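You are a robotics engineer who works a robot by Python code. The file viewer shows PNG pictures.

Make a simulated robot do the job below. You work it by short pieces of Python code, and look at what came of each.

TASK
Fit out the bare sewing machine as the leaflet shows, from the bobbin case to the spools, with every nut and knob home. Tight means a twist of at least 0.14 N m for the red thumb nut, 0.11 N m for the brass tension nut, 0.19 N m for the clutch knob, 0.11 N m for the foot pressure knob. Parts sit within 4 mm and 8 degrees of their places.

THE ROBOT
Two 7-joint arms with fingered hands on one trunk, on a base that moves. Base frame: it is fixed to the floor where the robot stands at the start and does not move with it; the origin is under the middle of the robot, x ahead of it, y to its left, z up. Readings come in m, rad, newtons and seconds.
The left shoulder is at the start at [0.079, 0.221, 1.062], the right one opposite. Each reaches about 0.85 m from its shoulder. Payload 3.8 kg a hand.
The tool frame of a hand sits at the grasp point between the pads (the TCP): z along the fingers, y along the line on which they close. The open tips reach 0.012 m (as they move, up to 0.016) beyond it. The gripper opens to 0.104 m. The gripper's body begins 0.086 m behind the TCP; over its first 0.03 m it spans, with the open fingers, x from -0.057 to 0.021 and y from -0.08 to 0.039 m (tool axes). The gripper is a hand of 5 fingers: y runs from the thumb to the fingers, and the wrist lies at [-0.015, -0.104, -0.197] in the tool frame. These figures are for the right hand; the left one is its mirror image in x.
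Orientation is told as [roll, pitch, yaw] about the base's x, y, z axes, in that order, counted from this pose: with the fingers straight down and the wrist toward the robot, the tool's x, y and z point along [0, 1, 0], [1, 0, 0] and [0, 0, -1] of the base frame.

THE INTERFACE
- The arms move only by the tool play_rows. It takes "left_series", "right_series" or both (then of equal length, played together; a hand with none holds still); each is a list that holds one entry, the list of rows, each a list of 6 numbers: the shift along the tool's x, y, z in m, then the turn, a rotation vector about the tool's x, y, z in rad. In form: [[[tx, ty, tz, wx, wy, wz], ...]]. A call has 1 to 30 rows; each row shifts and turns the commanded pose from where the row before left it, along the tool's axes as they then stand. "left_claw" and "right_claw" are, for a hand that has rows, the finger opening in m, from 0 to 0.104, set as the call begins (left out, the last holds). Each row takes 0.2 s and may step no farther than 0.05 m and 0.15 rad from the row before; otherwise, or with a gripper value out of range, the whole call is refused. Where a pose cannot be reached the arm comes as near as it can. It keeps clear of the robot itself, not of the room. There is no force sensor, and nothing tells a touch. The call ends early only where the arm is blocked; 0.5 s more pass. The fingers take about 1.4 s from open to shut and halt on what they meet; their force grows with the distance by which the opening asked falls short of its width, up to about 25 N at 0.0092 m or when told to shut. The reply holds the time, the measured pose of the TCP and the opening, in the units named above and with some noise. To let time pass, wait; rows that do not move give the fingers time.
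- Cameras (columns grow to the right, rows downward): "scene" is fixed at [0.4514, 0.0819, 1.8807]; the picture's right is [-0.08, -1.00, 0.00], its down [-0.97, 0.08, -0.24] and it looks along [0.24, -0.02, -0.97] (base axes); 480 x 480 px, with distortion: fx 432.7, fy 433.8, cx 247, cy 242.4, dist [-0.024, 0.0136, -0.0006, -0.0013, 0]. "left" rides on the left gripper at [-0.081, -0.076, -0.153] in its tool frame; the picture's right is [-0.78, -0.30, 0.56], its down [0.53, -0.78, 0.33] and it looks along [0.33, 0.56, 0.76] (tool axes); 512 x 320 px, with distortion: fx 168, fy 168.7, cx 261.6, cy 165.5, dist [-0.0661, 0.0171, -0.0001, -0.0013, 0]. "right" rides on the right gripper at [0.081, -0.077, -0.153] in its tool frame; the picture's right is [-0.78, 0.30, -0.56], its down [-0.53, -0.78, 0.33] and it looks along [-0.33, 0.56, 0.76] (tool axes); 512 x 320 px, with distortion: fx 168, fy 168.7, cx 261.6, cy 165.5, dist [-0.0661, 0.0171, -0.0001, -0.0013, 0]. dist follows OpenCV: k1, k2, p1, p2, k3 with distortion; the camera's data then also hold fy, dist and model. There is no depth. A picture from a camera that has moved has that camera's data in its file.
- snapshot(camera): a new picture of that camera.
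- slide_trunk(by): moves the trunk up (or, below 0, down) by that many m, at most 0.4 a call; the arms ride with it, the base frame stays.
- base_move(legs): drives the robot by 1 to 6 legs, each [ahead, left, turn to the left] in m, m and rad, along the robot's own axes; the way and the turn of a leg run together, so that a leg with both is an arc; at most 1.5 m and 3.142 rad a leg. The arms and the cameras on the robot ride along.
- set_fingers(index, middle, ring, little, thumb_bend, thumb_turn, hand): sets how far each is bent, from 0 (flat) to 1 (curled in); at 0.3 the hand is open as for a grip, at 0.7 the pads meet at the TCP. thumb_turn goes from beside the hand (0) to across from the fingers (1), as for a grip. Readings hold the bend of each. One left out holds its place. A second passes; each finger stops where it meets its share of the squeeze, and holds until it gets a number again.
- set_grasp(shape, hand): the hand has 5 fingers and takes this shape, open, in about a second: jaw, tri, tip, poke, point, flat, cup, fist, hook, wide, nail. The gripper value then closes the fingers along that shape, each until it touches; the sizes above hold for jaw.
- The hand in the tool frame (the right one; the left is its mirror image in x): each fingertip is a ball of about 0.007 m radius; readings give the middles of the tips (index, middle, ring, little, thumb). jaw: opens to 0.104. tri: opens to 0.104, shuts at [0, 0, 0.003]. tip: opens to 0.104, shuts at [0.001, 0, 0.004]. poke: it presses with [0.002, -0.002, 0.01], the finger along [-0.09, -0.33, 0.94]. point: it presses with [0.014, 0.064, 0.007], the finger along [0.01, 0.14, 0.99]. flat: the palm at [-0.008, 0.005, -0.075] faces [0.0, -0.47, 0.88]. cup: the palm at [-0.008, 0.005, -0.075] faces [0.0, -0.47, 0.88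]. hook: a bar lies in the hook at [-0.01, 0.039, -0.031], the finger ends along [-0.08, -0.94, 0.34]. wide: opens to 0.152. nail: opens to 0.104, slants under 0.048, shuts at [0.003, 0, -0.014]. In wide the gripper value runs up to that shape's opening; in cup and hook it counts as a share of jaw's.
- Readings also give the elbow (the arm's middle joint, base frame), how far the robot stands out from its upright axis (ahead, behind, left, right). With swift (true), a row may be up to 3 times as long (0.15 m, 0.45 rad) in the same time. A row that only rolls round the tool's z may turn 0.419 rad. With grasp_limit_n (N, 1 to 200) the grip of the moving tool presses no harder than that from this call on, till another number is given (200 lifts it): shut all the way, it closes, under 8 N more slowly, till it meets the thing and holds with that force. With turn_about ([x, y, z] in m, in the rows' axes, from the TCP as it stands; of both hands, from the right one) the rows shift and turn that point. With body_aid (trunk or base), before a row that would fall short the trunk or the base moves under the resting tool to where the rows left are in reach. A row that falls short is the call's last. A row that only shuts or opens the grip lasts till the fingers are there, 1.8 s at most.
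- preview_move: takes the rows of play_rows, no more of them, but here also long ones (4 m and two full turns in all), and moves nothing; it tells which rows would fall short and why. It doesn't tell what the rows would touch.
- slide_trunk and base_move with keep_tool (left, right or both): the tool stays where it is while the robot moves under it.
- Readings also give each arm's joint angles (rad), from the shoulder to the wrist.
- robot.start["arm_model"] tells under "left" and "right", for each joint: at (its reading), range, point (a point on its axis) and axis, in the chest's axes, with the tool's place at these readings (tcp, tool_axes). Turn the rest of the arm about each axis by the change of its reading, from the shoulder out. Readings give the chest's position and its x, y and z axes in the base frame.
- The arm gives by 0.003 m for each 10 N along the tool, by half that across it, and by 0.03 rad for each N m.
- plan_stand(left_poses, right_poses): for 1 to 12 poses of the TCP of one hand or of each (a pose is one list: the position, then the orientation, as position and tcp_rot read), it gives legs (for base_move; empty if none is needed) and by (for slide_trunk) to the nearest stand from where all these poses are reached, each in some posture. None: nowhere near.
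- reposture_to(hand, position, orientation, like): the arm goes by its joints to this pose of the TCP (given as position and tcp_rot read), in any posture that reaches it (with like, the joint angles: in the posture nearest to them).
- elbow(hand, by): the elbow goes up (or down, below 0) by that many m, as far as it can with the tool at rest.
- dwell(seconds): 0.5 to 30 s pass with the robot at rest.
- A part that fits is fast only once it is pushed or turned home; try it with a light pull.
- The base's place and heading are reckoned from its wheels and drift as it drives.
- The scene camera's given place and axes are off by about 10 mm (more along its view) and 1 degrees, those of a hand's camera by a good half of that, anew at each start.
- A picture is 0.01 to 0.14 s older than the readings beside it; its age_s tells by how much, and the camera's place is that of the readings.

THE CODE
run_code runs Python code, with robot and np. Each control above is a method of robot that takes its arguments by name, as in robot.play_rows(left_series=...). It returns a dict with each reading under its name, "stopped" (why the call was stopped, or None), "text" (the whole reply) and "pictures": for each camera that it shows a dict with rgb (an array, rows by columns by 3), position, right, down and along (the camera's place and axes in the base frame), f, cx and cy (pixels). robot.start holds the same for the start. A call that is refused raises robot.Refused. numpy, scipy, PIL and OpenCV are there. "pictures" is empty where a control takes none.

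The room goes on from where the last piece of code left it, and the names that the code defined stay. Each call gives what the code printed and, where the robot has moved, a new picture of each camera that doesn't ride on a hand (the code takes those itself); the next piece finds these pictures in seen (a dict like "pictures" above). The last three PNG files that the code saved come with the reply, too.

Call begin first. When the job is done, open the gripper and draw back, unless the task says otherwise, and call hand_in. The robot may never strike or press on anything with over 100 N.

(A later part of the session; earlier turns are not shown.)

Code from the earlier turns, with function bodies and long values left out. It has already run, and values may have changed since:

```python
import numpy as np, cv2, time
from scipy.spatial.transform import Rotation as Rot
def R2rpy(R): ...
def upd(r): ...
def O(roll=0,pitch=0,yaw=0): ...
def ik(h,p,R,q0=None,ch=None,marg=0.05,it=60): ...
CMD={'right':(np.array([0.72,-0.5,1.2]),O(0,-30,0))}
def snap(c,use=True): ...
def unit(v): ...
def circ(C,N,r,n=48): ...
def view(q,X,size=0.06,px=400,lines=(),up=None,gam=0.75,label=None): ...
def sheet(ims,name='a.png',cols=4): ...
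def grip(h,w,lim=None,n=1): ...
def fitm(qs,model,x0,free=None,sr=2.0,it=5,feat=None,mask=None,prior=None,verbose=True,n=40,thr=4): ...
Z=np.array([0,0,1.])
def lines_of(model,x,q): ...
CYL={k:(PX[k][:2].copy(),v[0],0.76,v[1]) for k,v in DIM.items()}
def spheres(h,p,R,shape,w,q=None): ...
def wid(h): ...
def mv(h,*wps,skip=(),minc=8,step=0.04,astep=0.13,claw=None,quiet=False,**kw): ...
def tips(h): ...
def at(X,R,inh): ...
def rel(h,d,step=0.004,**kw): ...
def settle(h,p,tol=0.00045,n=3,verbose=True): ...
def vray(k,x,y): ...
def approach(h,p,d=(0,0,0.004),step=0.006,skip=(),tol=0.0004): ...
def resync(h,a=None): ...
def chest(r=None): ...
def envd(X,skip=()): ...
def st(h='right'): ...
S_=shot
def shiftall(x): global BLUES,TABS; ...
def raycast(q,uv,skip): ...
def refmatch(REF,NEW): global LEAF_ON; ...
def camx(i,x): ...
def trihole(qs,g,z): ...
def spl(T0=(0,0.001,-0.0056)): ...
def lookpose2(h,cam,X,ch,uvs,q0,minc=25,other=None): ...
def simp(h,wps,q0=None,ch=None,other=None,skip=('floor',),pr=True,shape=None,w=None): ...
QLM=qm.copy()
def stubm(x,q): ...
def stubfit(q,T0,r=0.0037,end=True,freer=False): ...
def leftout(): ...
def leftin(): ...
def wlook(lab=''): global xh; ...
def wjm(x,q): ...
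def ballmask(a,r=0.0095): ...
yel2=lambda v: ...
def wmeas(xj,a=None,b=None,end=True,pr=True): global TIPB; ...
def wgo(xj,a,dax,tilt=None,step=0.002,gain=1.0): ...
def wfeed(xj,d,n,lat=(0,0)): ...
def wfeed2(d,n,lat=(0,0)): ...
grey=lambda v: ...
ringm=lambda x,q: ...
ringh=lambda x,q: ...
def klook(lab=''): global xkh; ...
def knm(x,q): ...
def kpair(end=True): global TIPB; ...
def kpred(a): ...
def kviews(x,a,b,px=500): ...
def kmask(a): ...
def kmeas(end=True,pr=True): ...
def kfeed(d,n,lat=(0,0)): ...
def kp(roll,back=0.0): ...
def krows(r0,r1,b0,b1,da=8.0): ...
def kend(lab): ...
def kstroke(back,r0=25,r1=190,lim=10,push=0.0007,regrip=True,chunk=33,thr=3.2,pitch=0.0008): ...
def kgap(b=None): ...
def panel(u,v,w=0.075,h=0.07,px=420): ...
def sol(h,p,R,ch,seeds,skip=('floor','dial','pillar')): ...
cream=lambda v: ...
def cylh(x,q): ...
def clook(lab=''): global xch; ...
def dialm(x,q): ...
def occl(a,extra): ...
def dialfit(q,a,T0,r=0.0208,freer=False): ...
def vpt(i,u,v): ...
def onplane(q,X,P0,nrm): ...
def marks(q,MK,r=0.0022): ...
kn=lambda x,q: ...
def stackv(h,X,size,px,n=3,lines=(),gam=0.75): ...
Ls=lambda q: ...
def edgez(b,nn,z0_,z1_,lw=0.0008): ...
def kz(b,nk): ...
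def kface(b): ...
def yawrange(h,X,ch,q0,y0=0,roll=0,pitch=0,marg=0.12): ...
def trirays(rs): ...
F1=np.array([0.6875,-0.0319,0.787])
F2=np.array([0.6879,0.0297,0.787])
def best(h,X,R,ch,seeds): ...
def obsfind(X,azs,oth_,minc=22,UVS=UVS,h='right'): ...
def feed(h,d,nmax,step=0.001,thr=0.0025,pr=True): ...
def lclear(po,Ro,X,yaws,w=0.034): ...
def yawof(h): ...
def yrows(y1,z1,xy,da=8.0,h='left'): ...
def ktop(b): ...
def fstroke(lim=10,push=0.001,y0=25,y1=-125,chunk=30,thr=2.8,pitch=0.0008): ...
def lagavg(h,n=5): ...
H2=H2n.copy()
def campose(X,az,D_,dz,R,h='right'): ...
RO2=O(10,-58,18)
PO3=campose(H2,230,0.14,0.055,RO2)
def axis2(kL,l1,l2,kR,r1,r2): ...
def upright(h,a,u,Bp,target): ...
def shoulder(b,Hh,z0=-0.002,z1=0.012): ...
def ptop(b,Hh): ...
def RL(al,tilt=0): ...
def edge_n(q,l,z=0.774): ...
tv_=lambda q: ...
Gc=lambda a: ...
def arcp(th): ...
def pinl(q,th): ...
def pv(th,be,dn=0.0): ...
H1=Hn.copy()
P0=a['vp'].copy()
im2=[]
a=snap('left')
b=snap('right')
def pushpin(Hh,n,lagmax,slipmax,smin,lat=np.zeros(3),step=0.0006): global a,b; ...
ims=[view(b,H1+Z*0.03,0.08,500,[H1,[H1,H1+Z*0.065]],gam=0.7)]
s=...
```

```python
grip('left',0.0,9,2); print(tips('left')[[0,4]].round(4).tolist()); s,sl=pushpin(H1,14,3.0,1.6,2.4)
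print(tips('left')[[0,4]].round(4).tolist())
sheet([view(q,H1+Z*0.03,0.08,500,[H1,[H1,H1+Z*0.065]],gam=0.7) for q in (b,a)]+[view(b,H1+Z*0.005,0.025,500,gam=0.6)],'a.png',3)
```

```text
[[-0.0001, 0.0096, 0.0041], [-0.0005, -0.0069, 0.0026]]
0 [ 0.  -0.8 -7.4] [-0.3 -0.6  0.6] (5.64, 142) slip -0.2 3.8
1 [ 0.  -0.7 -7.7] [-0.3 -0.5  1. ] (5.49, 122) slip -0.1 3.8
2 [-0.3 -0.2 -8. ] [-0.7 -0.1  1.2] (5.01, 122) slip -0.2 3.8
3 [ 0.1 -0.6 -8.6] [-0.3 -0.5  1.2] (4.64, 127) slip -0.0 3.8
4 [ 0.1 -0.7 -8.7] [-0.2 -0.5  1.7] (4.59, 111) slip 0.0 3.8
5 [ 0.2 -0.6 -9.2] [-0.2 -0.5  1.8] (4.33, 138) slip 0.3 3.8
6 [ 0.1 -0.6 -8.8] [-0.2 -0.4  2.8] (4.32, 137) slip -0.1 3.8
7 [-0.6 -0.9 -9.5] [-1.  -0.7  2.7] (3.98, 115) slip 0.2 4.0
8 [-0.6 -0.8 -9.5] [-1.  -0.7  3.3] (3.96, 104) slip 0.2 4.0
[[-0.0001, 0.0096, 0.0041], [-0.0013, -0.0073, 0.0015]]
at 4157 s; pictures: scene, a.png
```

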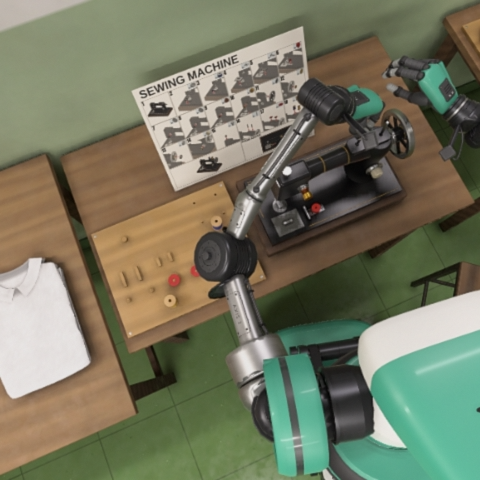

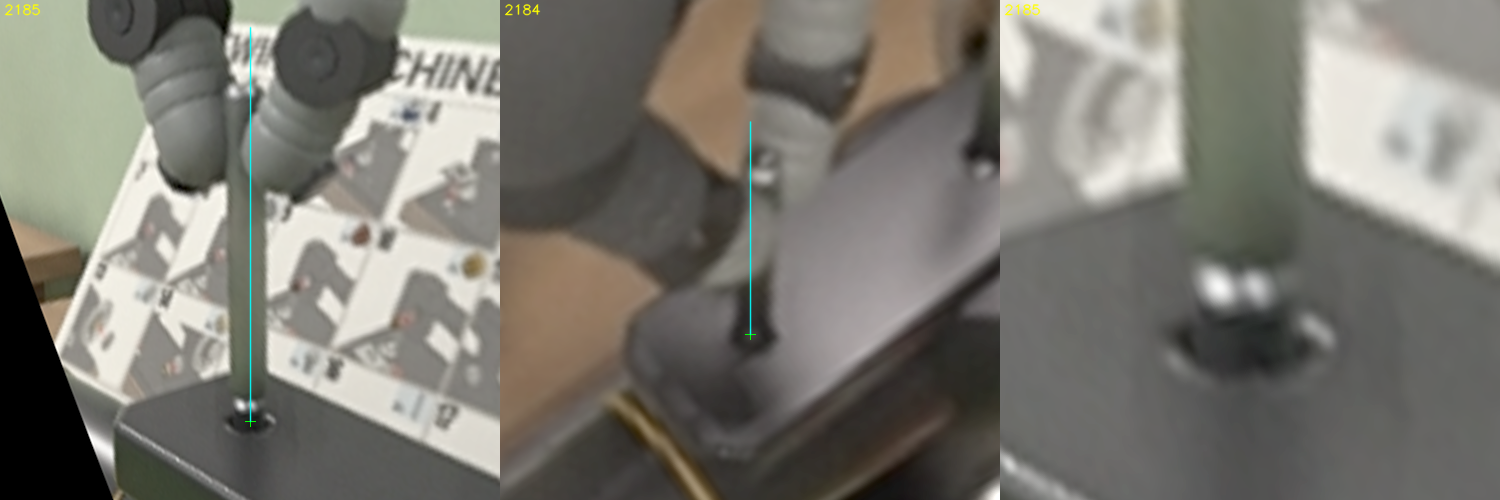

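```python
s,sl=pushpin(H1,8,4.6,1.4,2.4,np.array([0.0014,0.0007,0]),step=0.0004)
print(tips('left')[[0,4]].round(4).tolist())
sheet([view(q,H1+Z*0.03,0.08,500,[H1,[H1,H1+Z*0.065]],gam=0.7) for q in (b,a)]+[view(b,H1+Z*0.005,0.025,500,gam=0.6)],'a.png',3)
```

```text
0 [  0.1  -0.4 -10.3] [-1.  -0.6  2.9] (3.54, 140) slip 0.3 4.0
1 [  0.5  -0.1 -10.1] [-1.3 -0.6  3.5] (3.49, 148) slip 0.1 4.0
2 [  0.8  -0.  -10. ] [-1.  -0.6  4.1] (3.51, 147) slip -0.0 4.0
3 [  1.   -0.4 -10.4] [-0.8 -1.   4.1] (3.39, 114) slip 0.2 4.0
4 [  1.   -0.5 -10.5] [-0.7 -1.   4.3] (3.33, 130) slip 0.3 4.0
5 [  1.   -0.4 -10.5] [-0.7 -0.9  4.7] (3.34, 123) slip 0.3 4.0
[[-0.0001, 0.0096, 0.0041], [-0.0013, -0.0073, 0.0015]]
at 4159 s; pictures: scene, a.png
```

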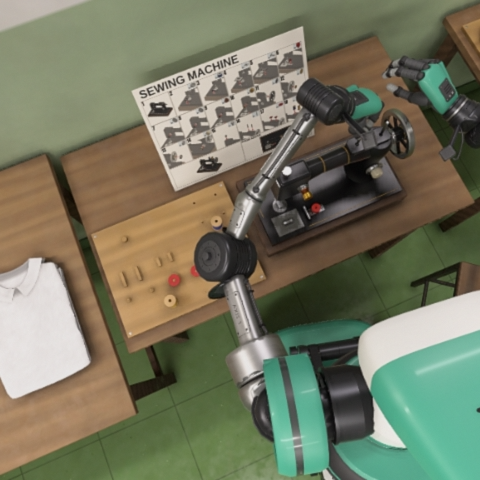

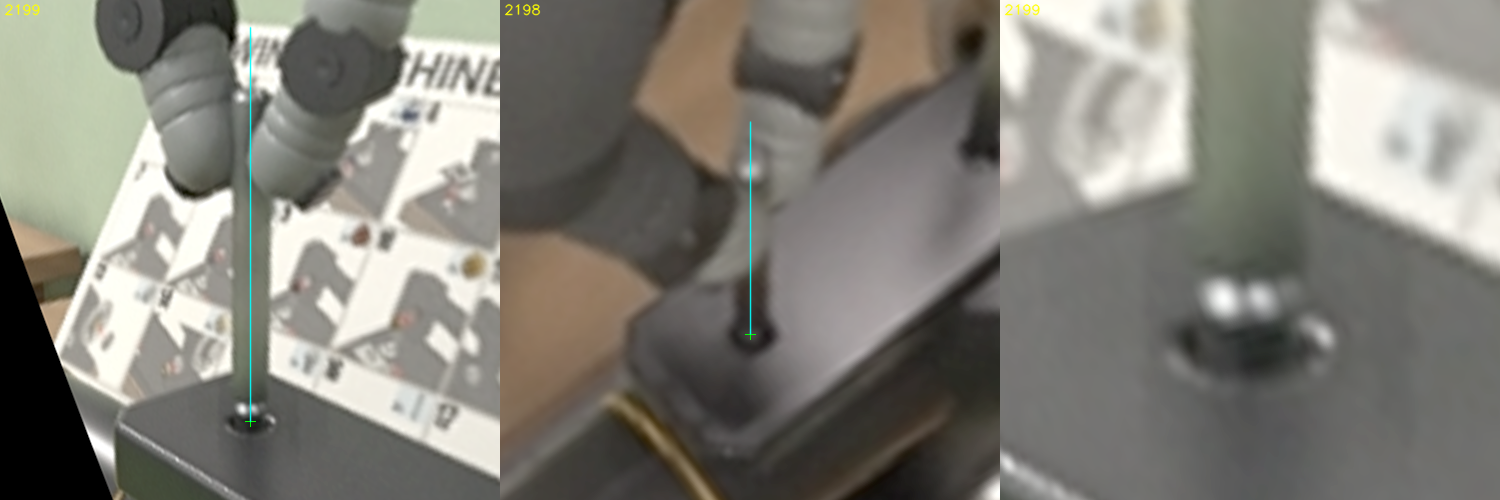

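```python
s,sl=pushpin(H1,8,6.6,1.4,2.0,step=0.0005)
print(tips('left')[[0,4]].round(4).tolist())
sheet([view(q,H1+Z*0.03,0.08,500,[H1,[H1,H1+Z*0.065]],gam=0.7) for q in (b,a)]+[view(b,H1+Z*0.005,0.025,500,gam=0.6)],'a.png',3)
```

```text
0 [  2.5  -0.6 -17. ] [ 0.7 -1.1 -1.3] (2.56, 87) slip 5.7 3.1
[[-0.0025, 0.0042, 0.0037], [-0.0012, -0.0042, 0.0018]]
at 4160 s; pictures: scene, a.png
```

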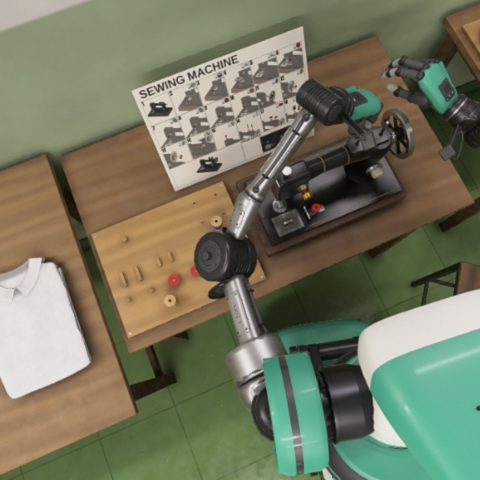

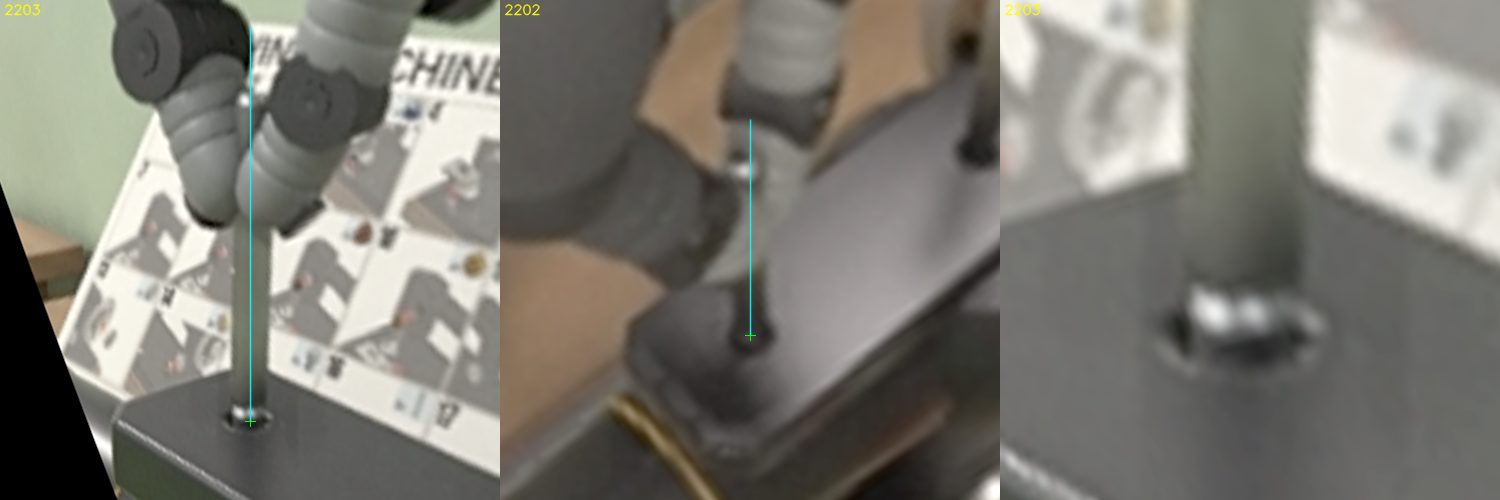

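```python
grip('left',0.022,200,4); resync('left'); rel('left',Z*0.045,step=0.006)
CYL['pinM1']=(H1[:2].copy(),0.003,0.99,1.047)
upd(robot.set_grasp(shape='poke',hand='left')); print(tips('left').round(4))
fd=unit([0.09,-0.33,0.94]); RPk=Rot.align_vectors([-Z],[O(0,0,-75)@fd])[0].as_matrix()@O(0,0,-75); print(np.degrees(R2rpy(RPk)))
FT=tips('left')[0].copy(); PT1=H1+Z*0.0545
p_=at(PT1+Z*(0.007+0.02),RPk,FT); mv('left',(p_,RPk),minc=-30,quiet=True,step=0.01,astep=0.06); st('left')
a=approach('left',at(PT1+Z*(0.007+0.004),RPk,FT),d=(0,0,0.004)); b=snap('right'); tp=a['vp']+tips('left')@a['vR'].T; print(((tp-PT1)*1e3).round(1))
sheet([view(q,PT1,0.06,600,[tp[0],[H1,PT1]],gam=0.7) for q in (b,a)],'a.png',2)
```

```text
[[-0.0019  0.0042  0.0036]
 [ 0.0091 -0.0043 -0.0427]
 [ 0.0247 -0.0066 -0.0525]
 [ 0.0391 -0.0093 -0.0564]
 [-0.0103  0.0014 -0.0392]]
[ -5.4691 -19.2628 -74.0712]
[ 0.761 -0.464  1.076] [ -5.4 -19.2 -74. ] [ 1.44  0.4  -0.75  1.58  1.36 -1.26 -0.04] elb [ 0.63 -0.06  1.03] [(18, 'pinM1', 'thumb'), (53, 'pinM2', 'index')] 1.1091
settle err mm [0.49 0.09 0.15] nm 25 it 2
[[-3.1  3.6 10.5]
 [ 8.2 27.8 54.3]
 [22.2 36.5 60.2]
 [34.8 43.1 63.4]
 [-6.6 20.6 50.5]]
at 4170 s; pictures: scene, a.png
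```

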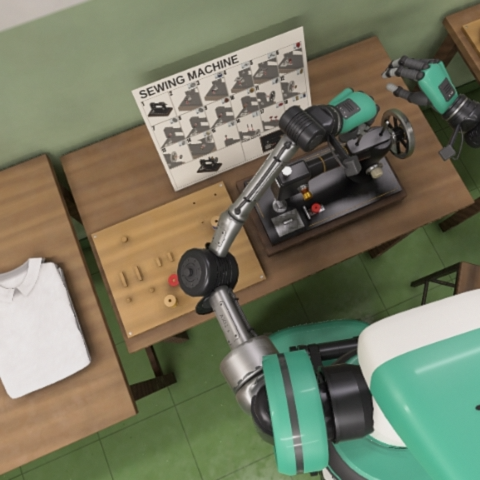

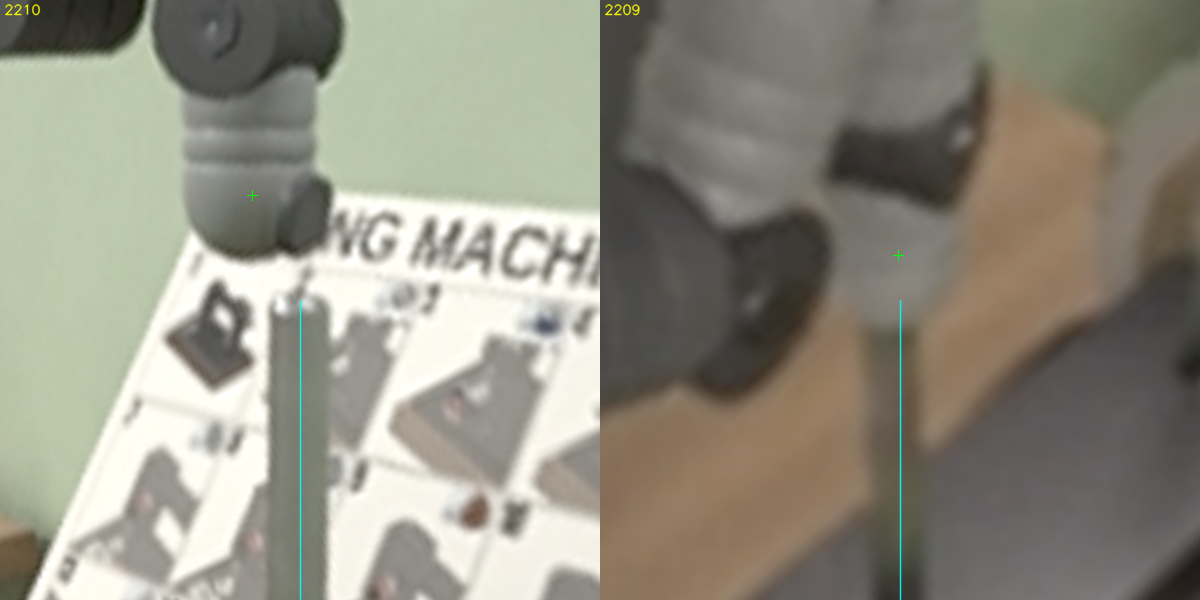

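```python
a=settle('left',a['vp']+np.array([0.0032,-0.0037,-0.001]),n=2); b=snap('right'); tp=a['vp']+tips('left')@a['vR'].T; print(((tp[0]-PT1)*1e3).round(1)); ims=[view(b,PT1,0.04,400,[tp[0],[H1,PT1]],gam=0.7)]
P0=a['vp'].copy(); off0=(a['vp']-CMD['left'][0])*1e3; print(off0)
for i in range(20):
    rel('left',-Z*0.0008,step=0.001); a=snap('left'); b=snap('right'); off=(a['vp']-CMD['left'][0])*1e3-off0; tp=a['vp']+tips('left')@a['vR'].T; e=(tp[0]-PT1)*1e3
    print(i,((a['vp']-P0)*1e3).round(1),off.round(1),e.round(1),shoulder(b,H1,-0.002,0.005))
    if off[2]>7.5 or np.hypot(*e[:2])>3.0 or e[2]<1.5: break
ims+=[view(b,PT1,0.04,400,[tp[0],[H1,PT1]],gam=0.7),view(b,H1+Z*0.005,0.025,400,gam=0.6)]; sheet(ims,'a.png',3)
```

```text
settle err mm [-0.33 -0.55 -0.33] nm 25 it 2
[0.4 0.5 9.8]
[-0.0106  0.7886 -0.4151]
0 [-0.7 -0.1 -0.8] [-0.7 -0.1 -0. ] [-0.3  0.4  8.9] (2.42, 80)
1 [-0.4  0.2 -1.6] [-0.4  0.2 -0. ] [0.  0.7 8.1] (2.41, 78)
2 [-0.3  0.1 -2. ] [-0.3  0.1  0.4] [0.1 0.6 7.8] (2.41, 80)
3 [-0.7 -0.1 -3.4] [-0.7 -0.1 -0.2] [-0.3  0.4  6.4] (2.35, 86)
4 [-0.7 -0.  -3.5] [-0.7 -0.   0.5] [1.7 0.7 5.5] (2.37, 92)
5 [-0.8 -0.  -4.1] [-0.8 -0.   0.7] [1.5 0.7 5. ] (2.37, 85)
6 [-0.9  1.1 -4.2] [-0.9  1.1  1.4] [1.5 1.8 4.9] (2.31, 88)
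7 [-0.8  1.2 -4.1] [-0.8  1.2  2.3] [1.5 1.9 4.9] (2.42, 89)
8 [-1.2  0.8 -4.5] [-1.2  0.8  2.7] [1.2 1.5 4.6] (2.26, 92)
9 [-1.1  0.4 -5.3] [-1.1  0.4  2.7] [1.3 1.1 3.8] (2.13, 95)
10 [-1.2  0.6 -5.2] [-1.2  0.6  3.6] [1.1 1.3 3.9] (2.16, 78)
11 [-0.9  0.6 -5.2] [-0.9  0.6  4.4] [1.5 1.3 3.9] (1.81, 96)
12 [-1.4  1.  -5.9] [-1.4  1.   4.5] [1.  1.7 3.1] (1.12, 97)
13 [-0.1  0.6 -7.4] [-0.1  0.6  3.8] [2.3 1.2 1.7] (-0.25, 94)
14 [-1.   0.6 -7.7] [-1.   0.6  4.3] [1.4 1.3 1.3] (-0.57, 97)
at 4179 s; pictures: scene, a.png
```

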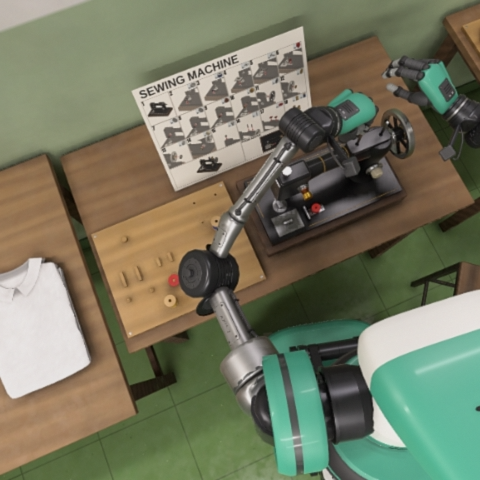

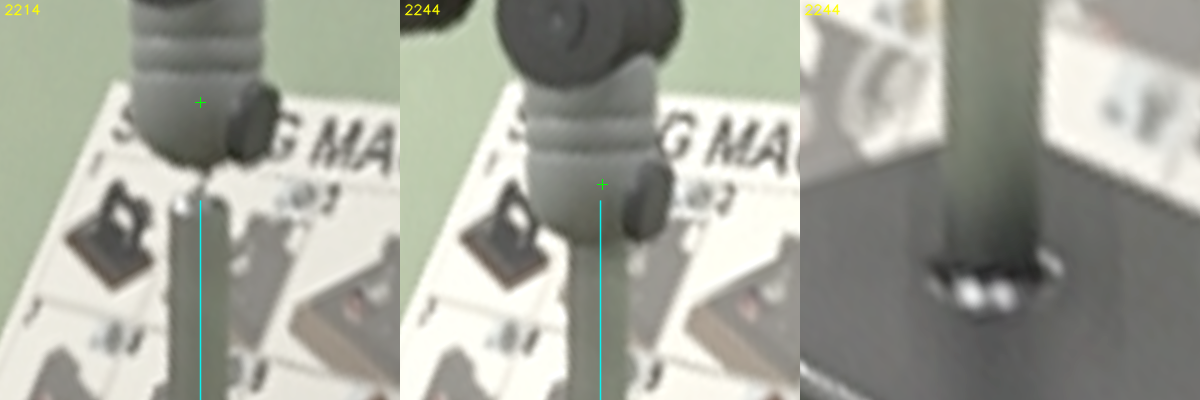

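```python
print('pin2 earlier',shoulder(S_(2061),H2,-0.002,0.005))
for i in range(4):
    rel('left',-Z*0.0007,step=0.001); a=snap('left'); b=snap('right'); off=(a['vp']-CMD['left'][0])*1e3-off0; tp=a['vp']+tips('left')@a['vR'].T; e=(tp[0]-PT1)*1e3
    print(i,((a['vp']-P0)*1e3).round(1),off.round(1),e.round(1),shoulder(b,H1,-0.002,0.005))
    if off[2]>6.3: break
rel('left',Z*0.022,step=0.003); b=snap('right'); print('free',shoulder(b,H1,-0.002,0.005),ptop(b,H1)); ims=[view(b,H1+Z*0.025,0.07,450,gam=0.7)]
mv('right',(PO3+Z*0.02,RO2),(PO3,RO2),minc=18,quiet=True)
PT2=H2+np.array([0.0005,0,0.0525]); FT=tips('left')[0].copy(); resync('left')
mv('left',(at(PT2+Z*0.022,RPk,FT),RPk),minc=-30,quiet=True,step=0.01); a=approach('left',at(PT2+Z*0.0095,RPk,FT),d=(0,0,0.004)); b=snap('right'); tp=a['vp']+tips('left')@a['vR'].T; print(((tp[0]-PT2)*1e3).round(1),shoulder(b,H2,-0.002,0.005))
ims+=[view(q,PT2,0.05,450,[tp[0],[H2,PT2]],gam=0.7) for q in (b,a)]; sheet(ims,'a.png',3)
```

```text
pin2 earlier (-0.62, 28)
0 [-0.5  0.6 -8.1] [-0.5  0.6  4.6] [1.8 1.2 1. ] (-0.88, 56)
1 [-1.4  0.7 -8. ] [-1.4  0.7  5.4] [1.  1.4 1.1] (-1.02, 44)
2 [-1.4  0.8 -8. ] [-1.4  0.8  6.1] [1.  1.5 1. ] (-0.97, 41)
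3 [-1.3  0.9 -8.1] [-1.3  0.9  6.7] [1.  1.6 1. ] (-0.9, 40)
free (-0.66, 74) 52.9
settle err mm [ 0.27 -0.21  0.22] nm 0 it 1
[-0.3  0.2  9.3] (-0.24, 33)
at 4187 s; pictures: scene, a.png
```

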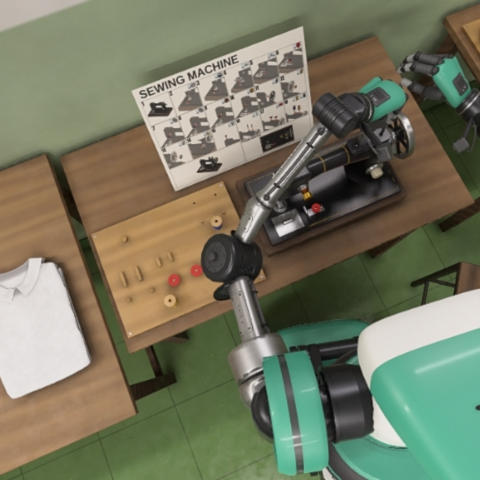

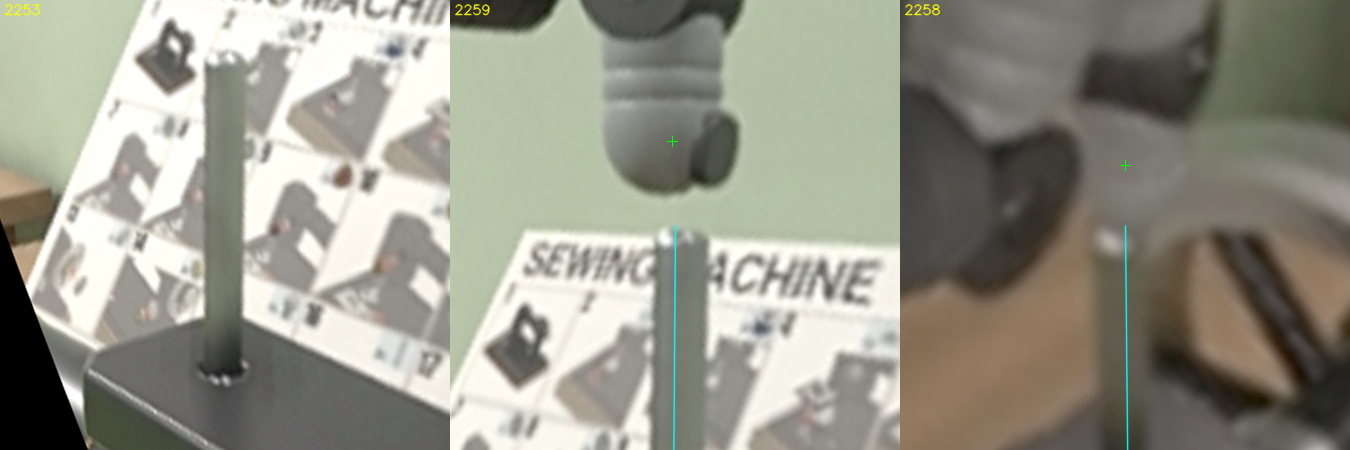

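```python
a=settle('left',a['vp']+np.array([0.002,-0.0007,-0.001]),n=2); P0=a['vp'].copy(); off0=(a['vp']-CMD['left'][0])*1e3
for i in range(16):
    rel('left',-Z*0.0009,step=0.001); a=snap('left'); off=(a['vp']-CMD['left'][0])*1e3-off0; tp=a['vp']+tips('left')@a['vR'].T; e=(tp[0]-PT2)*1e3
    if off[2]>6.2 or e[2]<1.5: break
b=snap('right'); print(i,((a['vp']-P0)*1e3).round(1),off.round(1),e.round(1),shoulder(b,H2,-0.002,0.005)); ims=[view(b,H2+Z*0.028,0.075,450,gam=0.7)]
rel('left',Z*0.05,step=0.005); b=snap('right'); print('free',shoulder(b,H2,-0.002,0.005),ptop(b,H2)); ims.append(view(b,H2+Z*0.028,0.075,450,gam=0.7))
resync('left'); mv('left',(np.array([0.77,-0.42,1.12]),O(0,0,-65)),(np.array([0.78,-0.20,1.10]),O(0,0,-40)),minc=15,quiet=True)
upd(robot.set_grasp(shape='nail',hand='left')); grip('left',0.042,200,2); print(tips('left')[[0,4]].round(4),wid('left'))
W11=[(np.array([0.70,-0.05,0.95]),O(0,0,-30)),(F1+Z*0.03,O(0,0,-30))]
q_,W_,E_=simp('left',W11+[(F1+Z*0.03,O(0,0,-90)),(F1-Z*0.008,O(0,0,-90)),(F1-Z*0.008,O(0,0,-30))],skip=('floor','felt1'))
sheet(ims,'a.png',2)
```

```text
settle err mm [ 0.29 -0.13 -0.27] nm 0 it 2
12 [-1.5  0.5 -5.5] [-1.5  0.5  6.2] [-0.2  0.4  3.6] (-0.38, 22)
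free (-0.2, 38) 51.3
[[-0.0007  0.027  -0.0143]
 [-0.0009 -0.029  -0.0158]] 0.0414
[ 0.7  -0.05  0.95] [  0.   0. -30.] e 0.0000 dq 0.14 [ 1.01  2.04 -0.8   2.35  1.7  -0.77  0.23] elb [0.35 0.2  1.19] (113, 'footM') chest 198 other 999
[ 0.688 -0.032  0.817] [  0.   0. -30.] e 0.0000 dq 0.09 [ 0.85  1.96 -1.13  2.33  1.2  -0.43  0.45] elb [0.37 0.2  1.18] (32, 'board') chest 220 other 999
[ 0.688 -0.032  0.817] [  0.   0. -90.] e 0.0001 dq 0.22 [ 1.01  1.7  -1.14  1.93  2.21 -1.   -1.35] elb [0.42 0.2  1.12] (32, 'board') chest 242 other 999
[ 0.688 -0.032  0.779] [  0.   0. -90.] e 0.0000 dq 0.04 [ 0.97  1.65 -1.19  1.89  2.2  -0.93 -1.4 ] elb [0.43 0.2  1.11] (-6, 'board') chest 302 other 999
[ 0.688 -0.032  0.779] [  0.   0. -30.] e 0.0001 dq 0.26 [ 0.81  1.88 -1.19  2.28  0.98 -0.39  0.59] elb [0.39 0.2  1.16] (-6, 'board') chest 238 other 999
at 4202 s; pictures: scene, a.png
```

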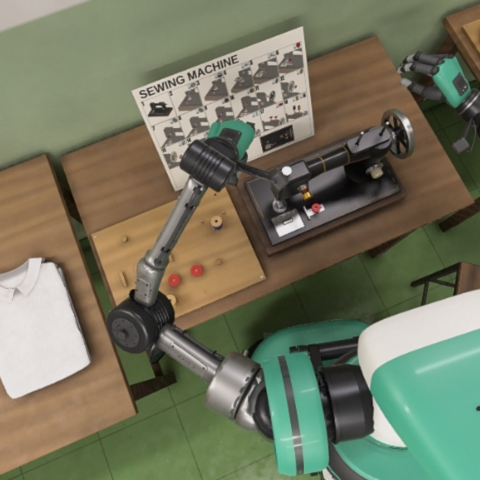

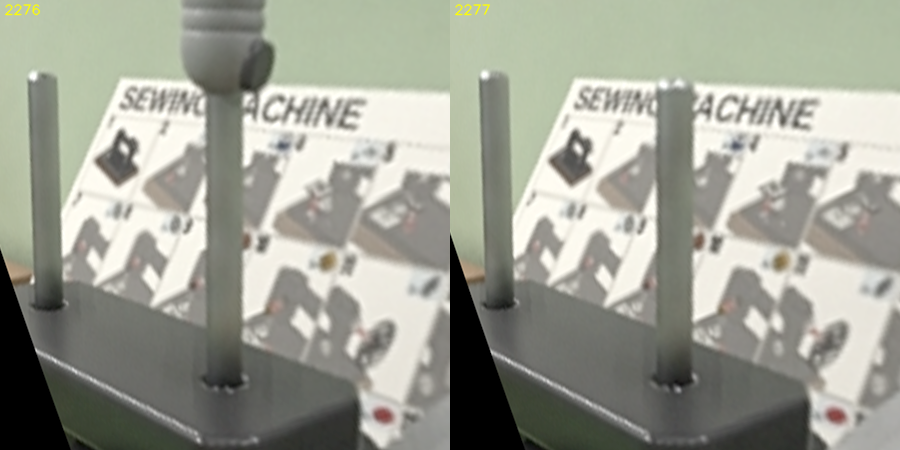

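```python
upd(robot.set_grasp(shape='tri',hand='left')); grip('left',0.046,200,2)
FM=(F1+F2)/2
W11=[(np.array([0.70,-0.05,0.95]),O(0,0,-30)),(F1+Z*0.035,O(0,0,-30))]
mv('left',*W11,minc=10); qs=[snap('left')]
mv('left',(F1+Z*0.035,O(0,0,-85)),minc=10,quiet=True); qs.append(snap('left')); st('left'); print([q['nm'] for q in qs])
sheet([view(q,F,0.05,500,[F,circ(F,Z,0.015)],gam=0.8) for F in (F1,F2) for q in qs],'a.png',2)
```

```text
mv left (26.9, 'felt1', 'thumb') (388.0, 'index', 'index')
OFF [0.0039 0.0018 0.0004] [-0.0021  0.0008 -0.0075]
time_s: 4210.3
left_position: [0.6871, 0.1429, 0.8224]
left_tcp_rot: [-0.001, -0.002, -1.235]
left_grip_width: 0.046
left_shape: tri
left_bend: [0.52, 0.52, 0.95, 0.96, 0.52, 1.0]
left_fingertips: [[-0.0083, 0.0301, 0.0037], [0.0089, 0.0299, 0.0037], [0.0244, -0.0069, -0.0553], [0.0356, -0.0075, -0.
[ 0.691 -0.03   0.822] [ -0.1  -0.1 -85.4] [ 1.03  1.72 -1.16  1.95  2.2  -0.95 -1.28] elb [0.41 0.2  1.13] [(24, 'felt1', 'index'), (38, 'board', 'index')] 1.1134
[67, 100]
at 4210 s; pictures: scene, a.png
```

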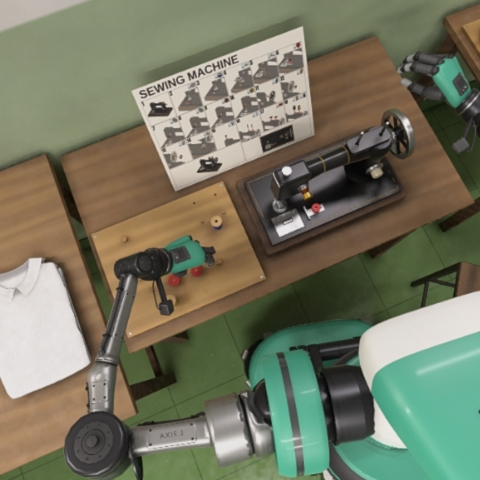

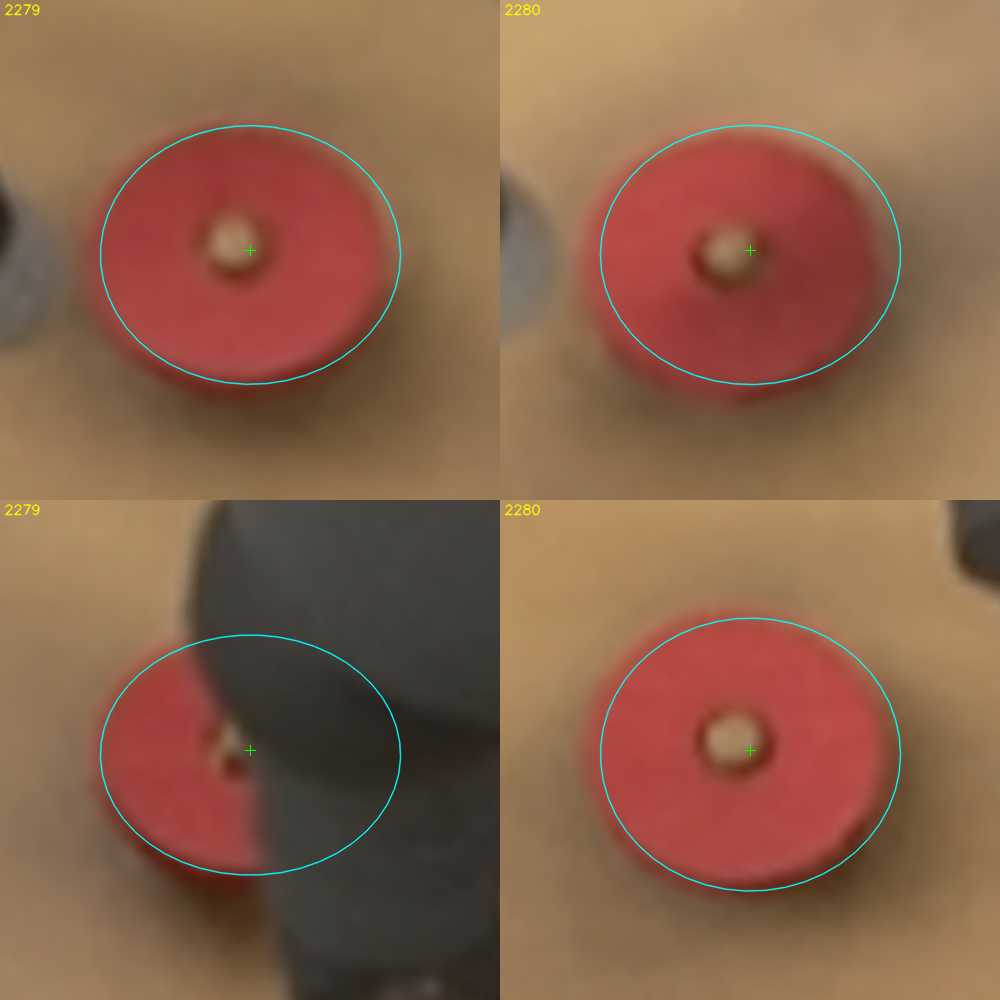

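```python
X1,r1=trirays([vray(-4,234,248),vray(-3,231,257)]); X2,r2=trirays([vray(-2,236,245),vray(-1,235,245)]); print(X1,r1,X2,r2)
red=lambda v:200*(v[...,0]-v[...,1])/(v[...,0]+v[...,1]+5.)
cylr=lambda x,q:[(circ(x[:3],Z,x[3]),'hull',1),(circ(x[:3]-Z*x[4],Z,x[3]),'hull',1)]
xf1=fitm(qs,cylr,np.r_[X1,0.015,0.004],feat=red,prior=[.003,.003,.002,.001,.002]); xf2=fitm(qs,cylr,np.r_[X2,xf1[3:]],free=[0,1,2],feat=red)
sheet([view(q,x[:3],0.04,400,lines_of(cylr,x,q),gam=0.8) for x in (xf1,xf2) for q in qs],'a.png',4)
```

```text
[ 0.6882 -0.0302  0.786 ] [0.32, 0.32] [0.6881 0.0312 0.7869] [0.51, 0.51]
fit [ 0.6887 -0.0305  0.7847  0.0149  0.0032] n 109 med px 0.16
fit [0.6888 0.0309 0.7861 0.0149 0.0032] n 80 med px 0.19
at 4210 s; pictures: a.png
```

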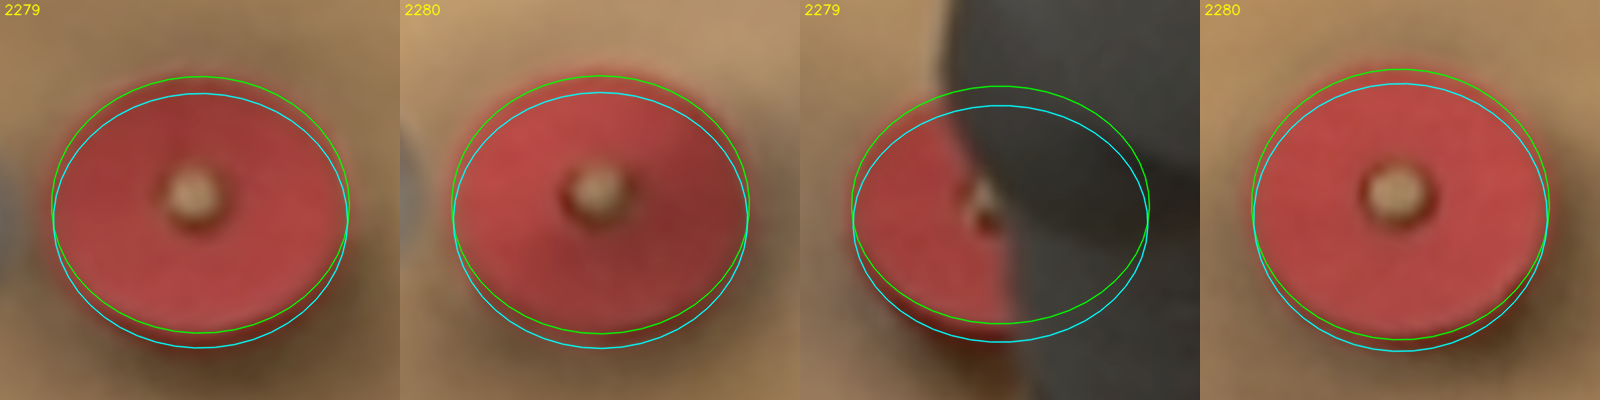

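```python
F1=np.array([0.6885,-0.0304,0.7838]); F2=np.array([0.6885,0.0310,0.7842]); TRC=np.array([0.0,-0.0008,0.0035])
def clr_ex(X,yaw,w,skip):
    R=O(0,0,yaw); p=at(X,R,TRC); q,e=ik('left',p,R,QLM,chest()); Xs,a_,N=spheres('left',p,R,'tri',w,q); D=envd(Xs,skip); return sorted((round(float((d-a_).min())*1e3),k_,N[(d-a_).argmin()]) for k_,d in D.items())[:2]
for y in (0,-20,-35,-50,-75): print(y,'H2',clr_ex(H2+Z*0.010,y,0.04,('pinM2','top')),'H1',clr_ex(H1+Z*0.010,y,0.04,('pinM1','top')))
RF=O(0,0,-30); resync('left'); mv('left',(at(F1+Z*0.03,RF,TRC),RF),minc=5,quiet=True); grip('left',0.040,200)
a=approach('left',at(F1,RF,TRC),d=(0,0,0.004),step=0.005); tp=a['vp']+tips('left')@a['vR'].T; print(((tp[[0,1,4]]-F1)*1e3).round(1))
ims=[view(a,F1,0.07,500,[circ(F1+Z*0.0017,Z,0.015)],gam=0.8)]
grip('left',0.0,5); grip('left',0.0,5,2); a=snap('left'); tp=a['vp']+tips('left')@a['vR'].T; print(wid('left'),((tp[[0,1,4]]-F1)*1e3).round(1)); ims.append(view(a,F1,0.07,500,[circ(F1+Z*0.0017,Z,0.015)],gam=0.8))
sheet(ims,'a.png',2)
```

```text
0 H2 [(5, 'pinM1', 'little'), (16, 'pillar', 'index')] H1 [(25, 'arm', 'thumb'), (26, 'pillar', 'index')]
-20 H2 [(14, 'pinM1', 'little'), (16, 'pillar', 'index')] H1 [(19, 'pillar', 'index'), (25, 'arm', 'thumb')]
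-35 H2 [(14, 'wheelM', 'index'), (16, 'pillar', 'index')] H1 [(17, 'pillar', 'index'), (22, 'arm', 'index')]
-50 H2 [(8, 'wheelM', 'index'), (16, 'pillar', 'index')] H1 [(16, 'pillar', 'index'), (17, 'pinM2', 'index')]
-75 H2 [(3, 'wheelM', 'index'), (11, 'pinM1', 'thumb')] H1 [(1, 'pinM2', 'index'), (16, 'pillar', 'index')]
settle err mm [-0.34  0.74  0.18] nm 44 it 2
[[ 19.5 -21.4  -1.3]
 [ 29.1  -6.1  -0.8]
 [-24.2  13.    0.8]]
0.0202 [[  9.3 -15.6  -0.3]
 [ 18.5  -0.6  -0.2]
 [-17.3   7.8   1.1]]
at 4219 s; pictures: scene, a.png
```

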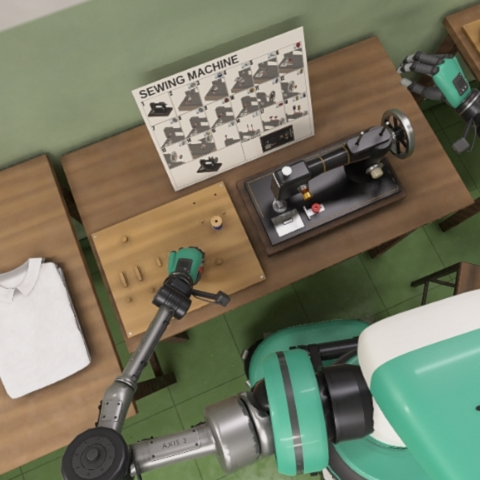

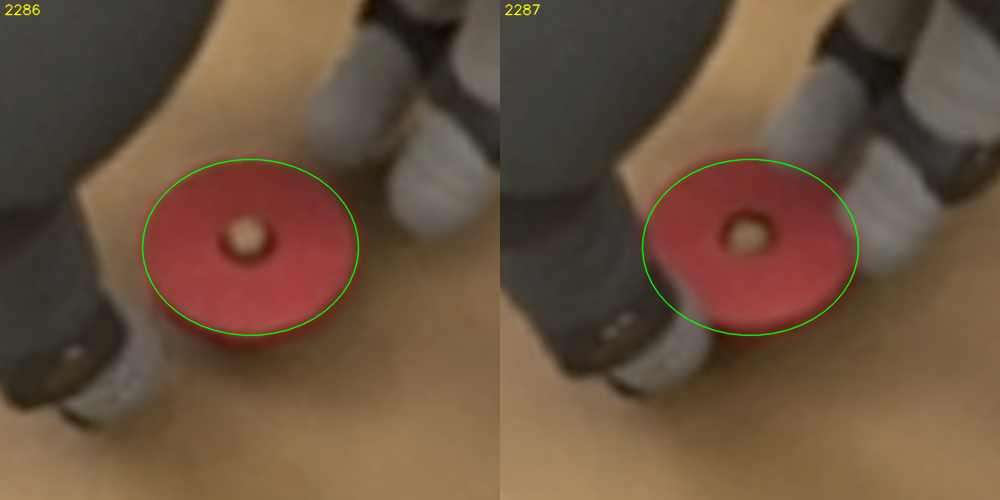

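```python
rel('left',Z*0.010,step=0.002); a=snap('left'); C=a['vp']+a['vR']@TRC; ims=[view(a,C,0.07,500,[circ(C+Z*0.0017,Z,0.015)],gam=0.8)]; print(wid('left'),tips('left')[[0,1,4]].round(4).tolist())
rel('left',Z*0.02,step=0.004); upd(robot.dwell(seconds=1.0)); a=snap('left'); C=a['vp']+a['vR']@TRC; ims.append(view(a,C,0.07,500,[circ(C+Z*0.0017,Z,0.015)],gam=0.8)); print(wid('left'),tips('left')[[0,1,4]].round(4).tolist())
sheet(ims,'a.png',2)
```

```text
0.0208 [[-0.0077, 0.0166, 0.0039], [0.0083, 0.0169, 0.0041], [0.0006, -0.0203, 0.0029]]
0.0208 [[-0.0077, 0.0166, 0.0039], [0.0083, 0.0169, 0.0041], [0.0006, -0.0203, 0.0029]]
at 4223 s; pictures: scene, a.png
```

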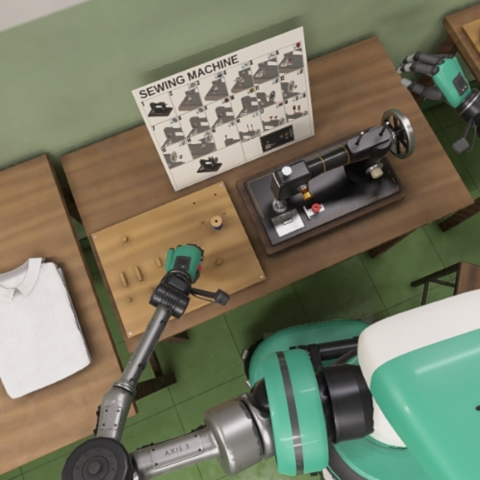

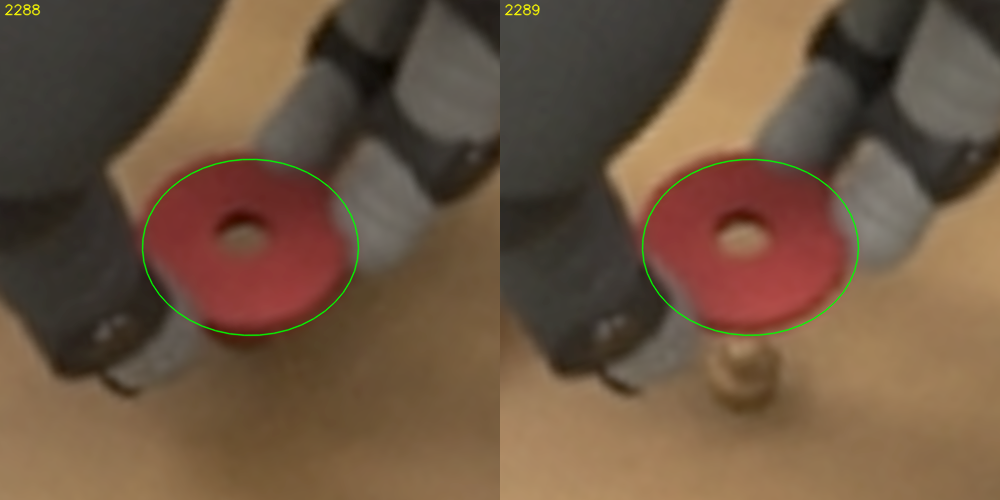

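```python
CYL.pop('felt1',None)
RQ=O(0,0,-52); PT2=H2+np.array([0.0006,-0.0002,0.0522])
WC_=[(np.array([0.70,-0.05,0.95]),O(0,0,-30)),(np.array([0.76,-0.20,1.10]),O(0,0,-40)),(np.array([0.76,-0.50,1.10]),RQ),(at(PT2+Z*0.016,RQ,TRC),RQ)]
q_,W_,E_=simp('left',WC_,pr=False); print(q_.round(2),W_,E_)
mv('left',*WC_,minc=8,step=0.02,astep=0.08); a=approach('left',at(PT2+Z*0.007,RQ,TRC),d=(0,0,0.003)); b=snap('right'); C=a['vp']+a['vR']@TRC; st('left')
sheet([view(q,PT2,0.06,600,[[H2,PT2],circ(C+Z*0.0017,Z,0.015)],gam=0.75) for q in (a,b)],'a.png',2)
```

```text
[ 1.69  0.04 -0.95  1.24  1.   -1.53  0.38] (8, 'pinM2') 0.00015954009890436217
mv left (12.4, 'pinM2', 'thumb') (68.8, 'index', 'palm')
settle err mm [-0.23  0.03  0.5 ] nm 39 it 2
[ 0.761 -0.531  1.054] [ -0.2   0.1 -51.5] [ 1.67  0.05 -0.96  1.26  0.99 -1.52  0.39] elb [ 0.62 -0.17  1.09] [(-1, 'pinM2', 'thumb'), (40, 'pinM1', 'thumb')] 1.1094
at 4234 s; pictures: scene, a.png
```

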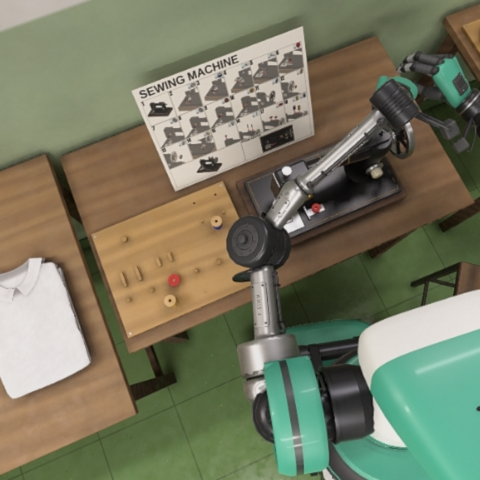

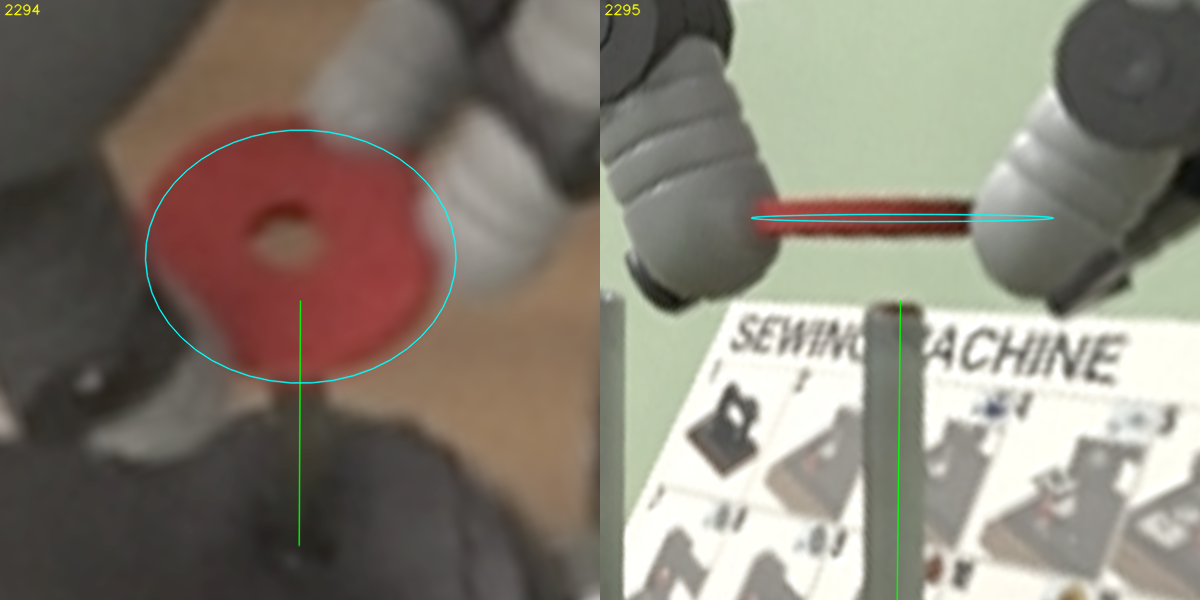

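```python
def onz(k,x,y,z): o,d=vray(k,x,y); return o+d*(z-o[2])/d[2]
def lat2(kL,xl,kR,xr,y=300):
    "xy of a vertical line seen at column xl / xr"
    A=[];B_=[]
    for k,x in ((kL,xl),(kR,xr)):
        o,d=vray(k,x,y); nn=unit(np.cross(d,Z)); A.append(nn[:2]); B_.append(nn@o)
    return np.linalg.solve(np.array(A),np.array(B_))
PT2=np.r_[lat2(-2,300,-1,293),PT2[2]]; Hf=onz(-2,287,235,C[2]+0.0037); print(PT2,(Hf-PT2)*1e3)
FIN=a['vR'].T@(Hf-a['vp']); print('FIN',FIN)
a=settle('left',PT2+Z*0.0058-a['vR']@FIN,n=2,tol=0.0004); b=snap('right'); ims=[view(q,PT2,0.05,400,[PT2],gam=0.75) for q in (a,b)]
P0=a['vp'].copy(); off0=a['vp']-CMD['left'][0]
for i in range(9):
    rel('left',-Z*0.001,step=0.001); a=snap('left'); off=a['vp']-CMD['left'][0]-off0; print(i,((a['vp']-P0)*1e3).round(1),(off*1e3).round(1))
    if i==3: b=snap('right'); ims+=[view(q,PT2,0.05,400,[PT2],gam=0.75) for q in (a,b)]; break
sheet(ims,'a.png',4)
```

```text
[ 0.7596 -0.5309  1.0444] [ 1.5873  1.1394 10.2008]
FIN [ 0.0012 -0.0015 -0.0002]
settle err mm [ 0.36 -0.01 -0.61] nm 39 it 2
0 [-0.2 -0.2 -1.6] [-0.2 -0.2 -0.6]
1 [-0.5  0.2 -2. ] [-0.5  0.2  0. ]
2 [-0.3  0.  -2.5] [-0.3  0.   0.5]
3 [-0.6 -0.  -4.2] [-0.6 -0.  -0.2]
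at 4237 s; pictures: scene, a.png
```

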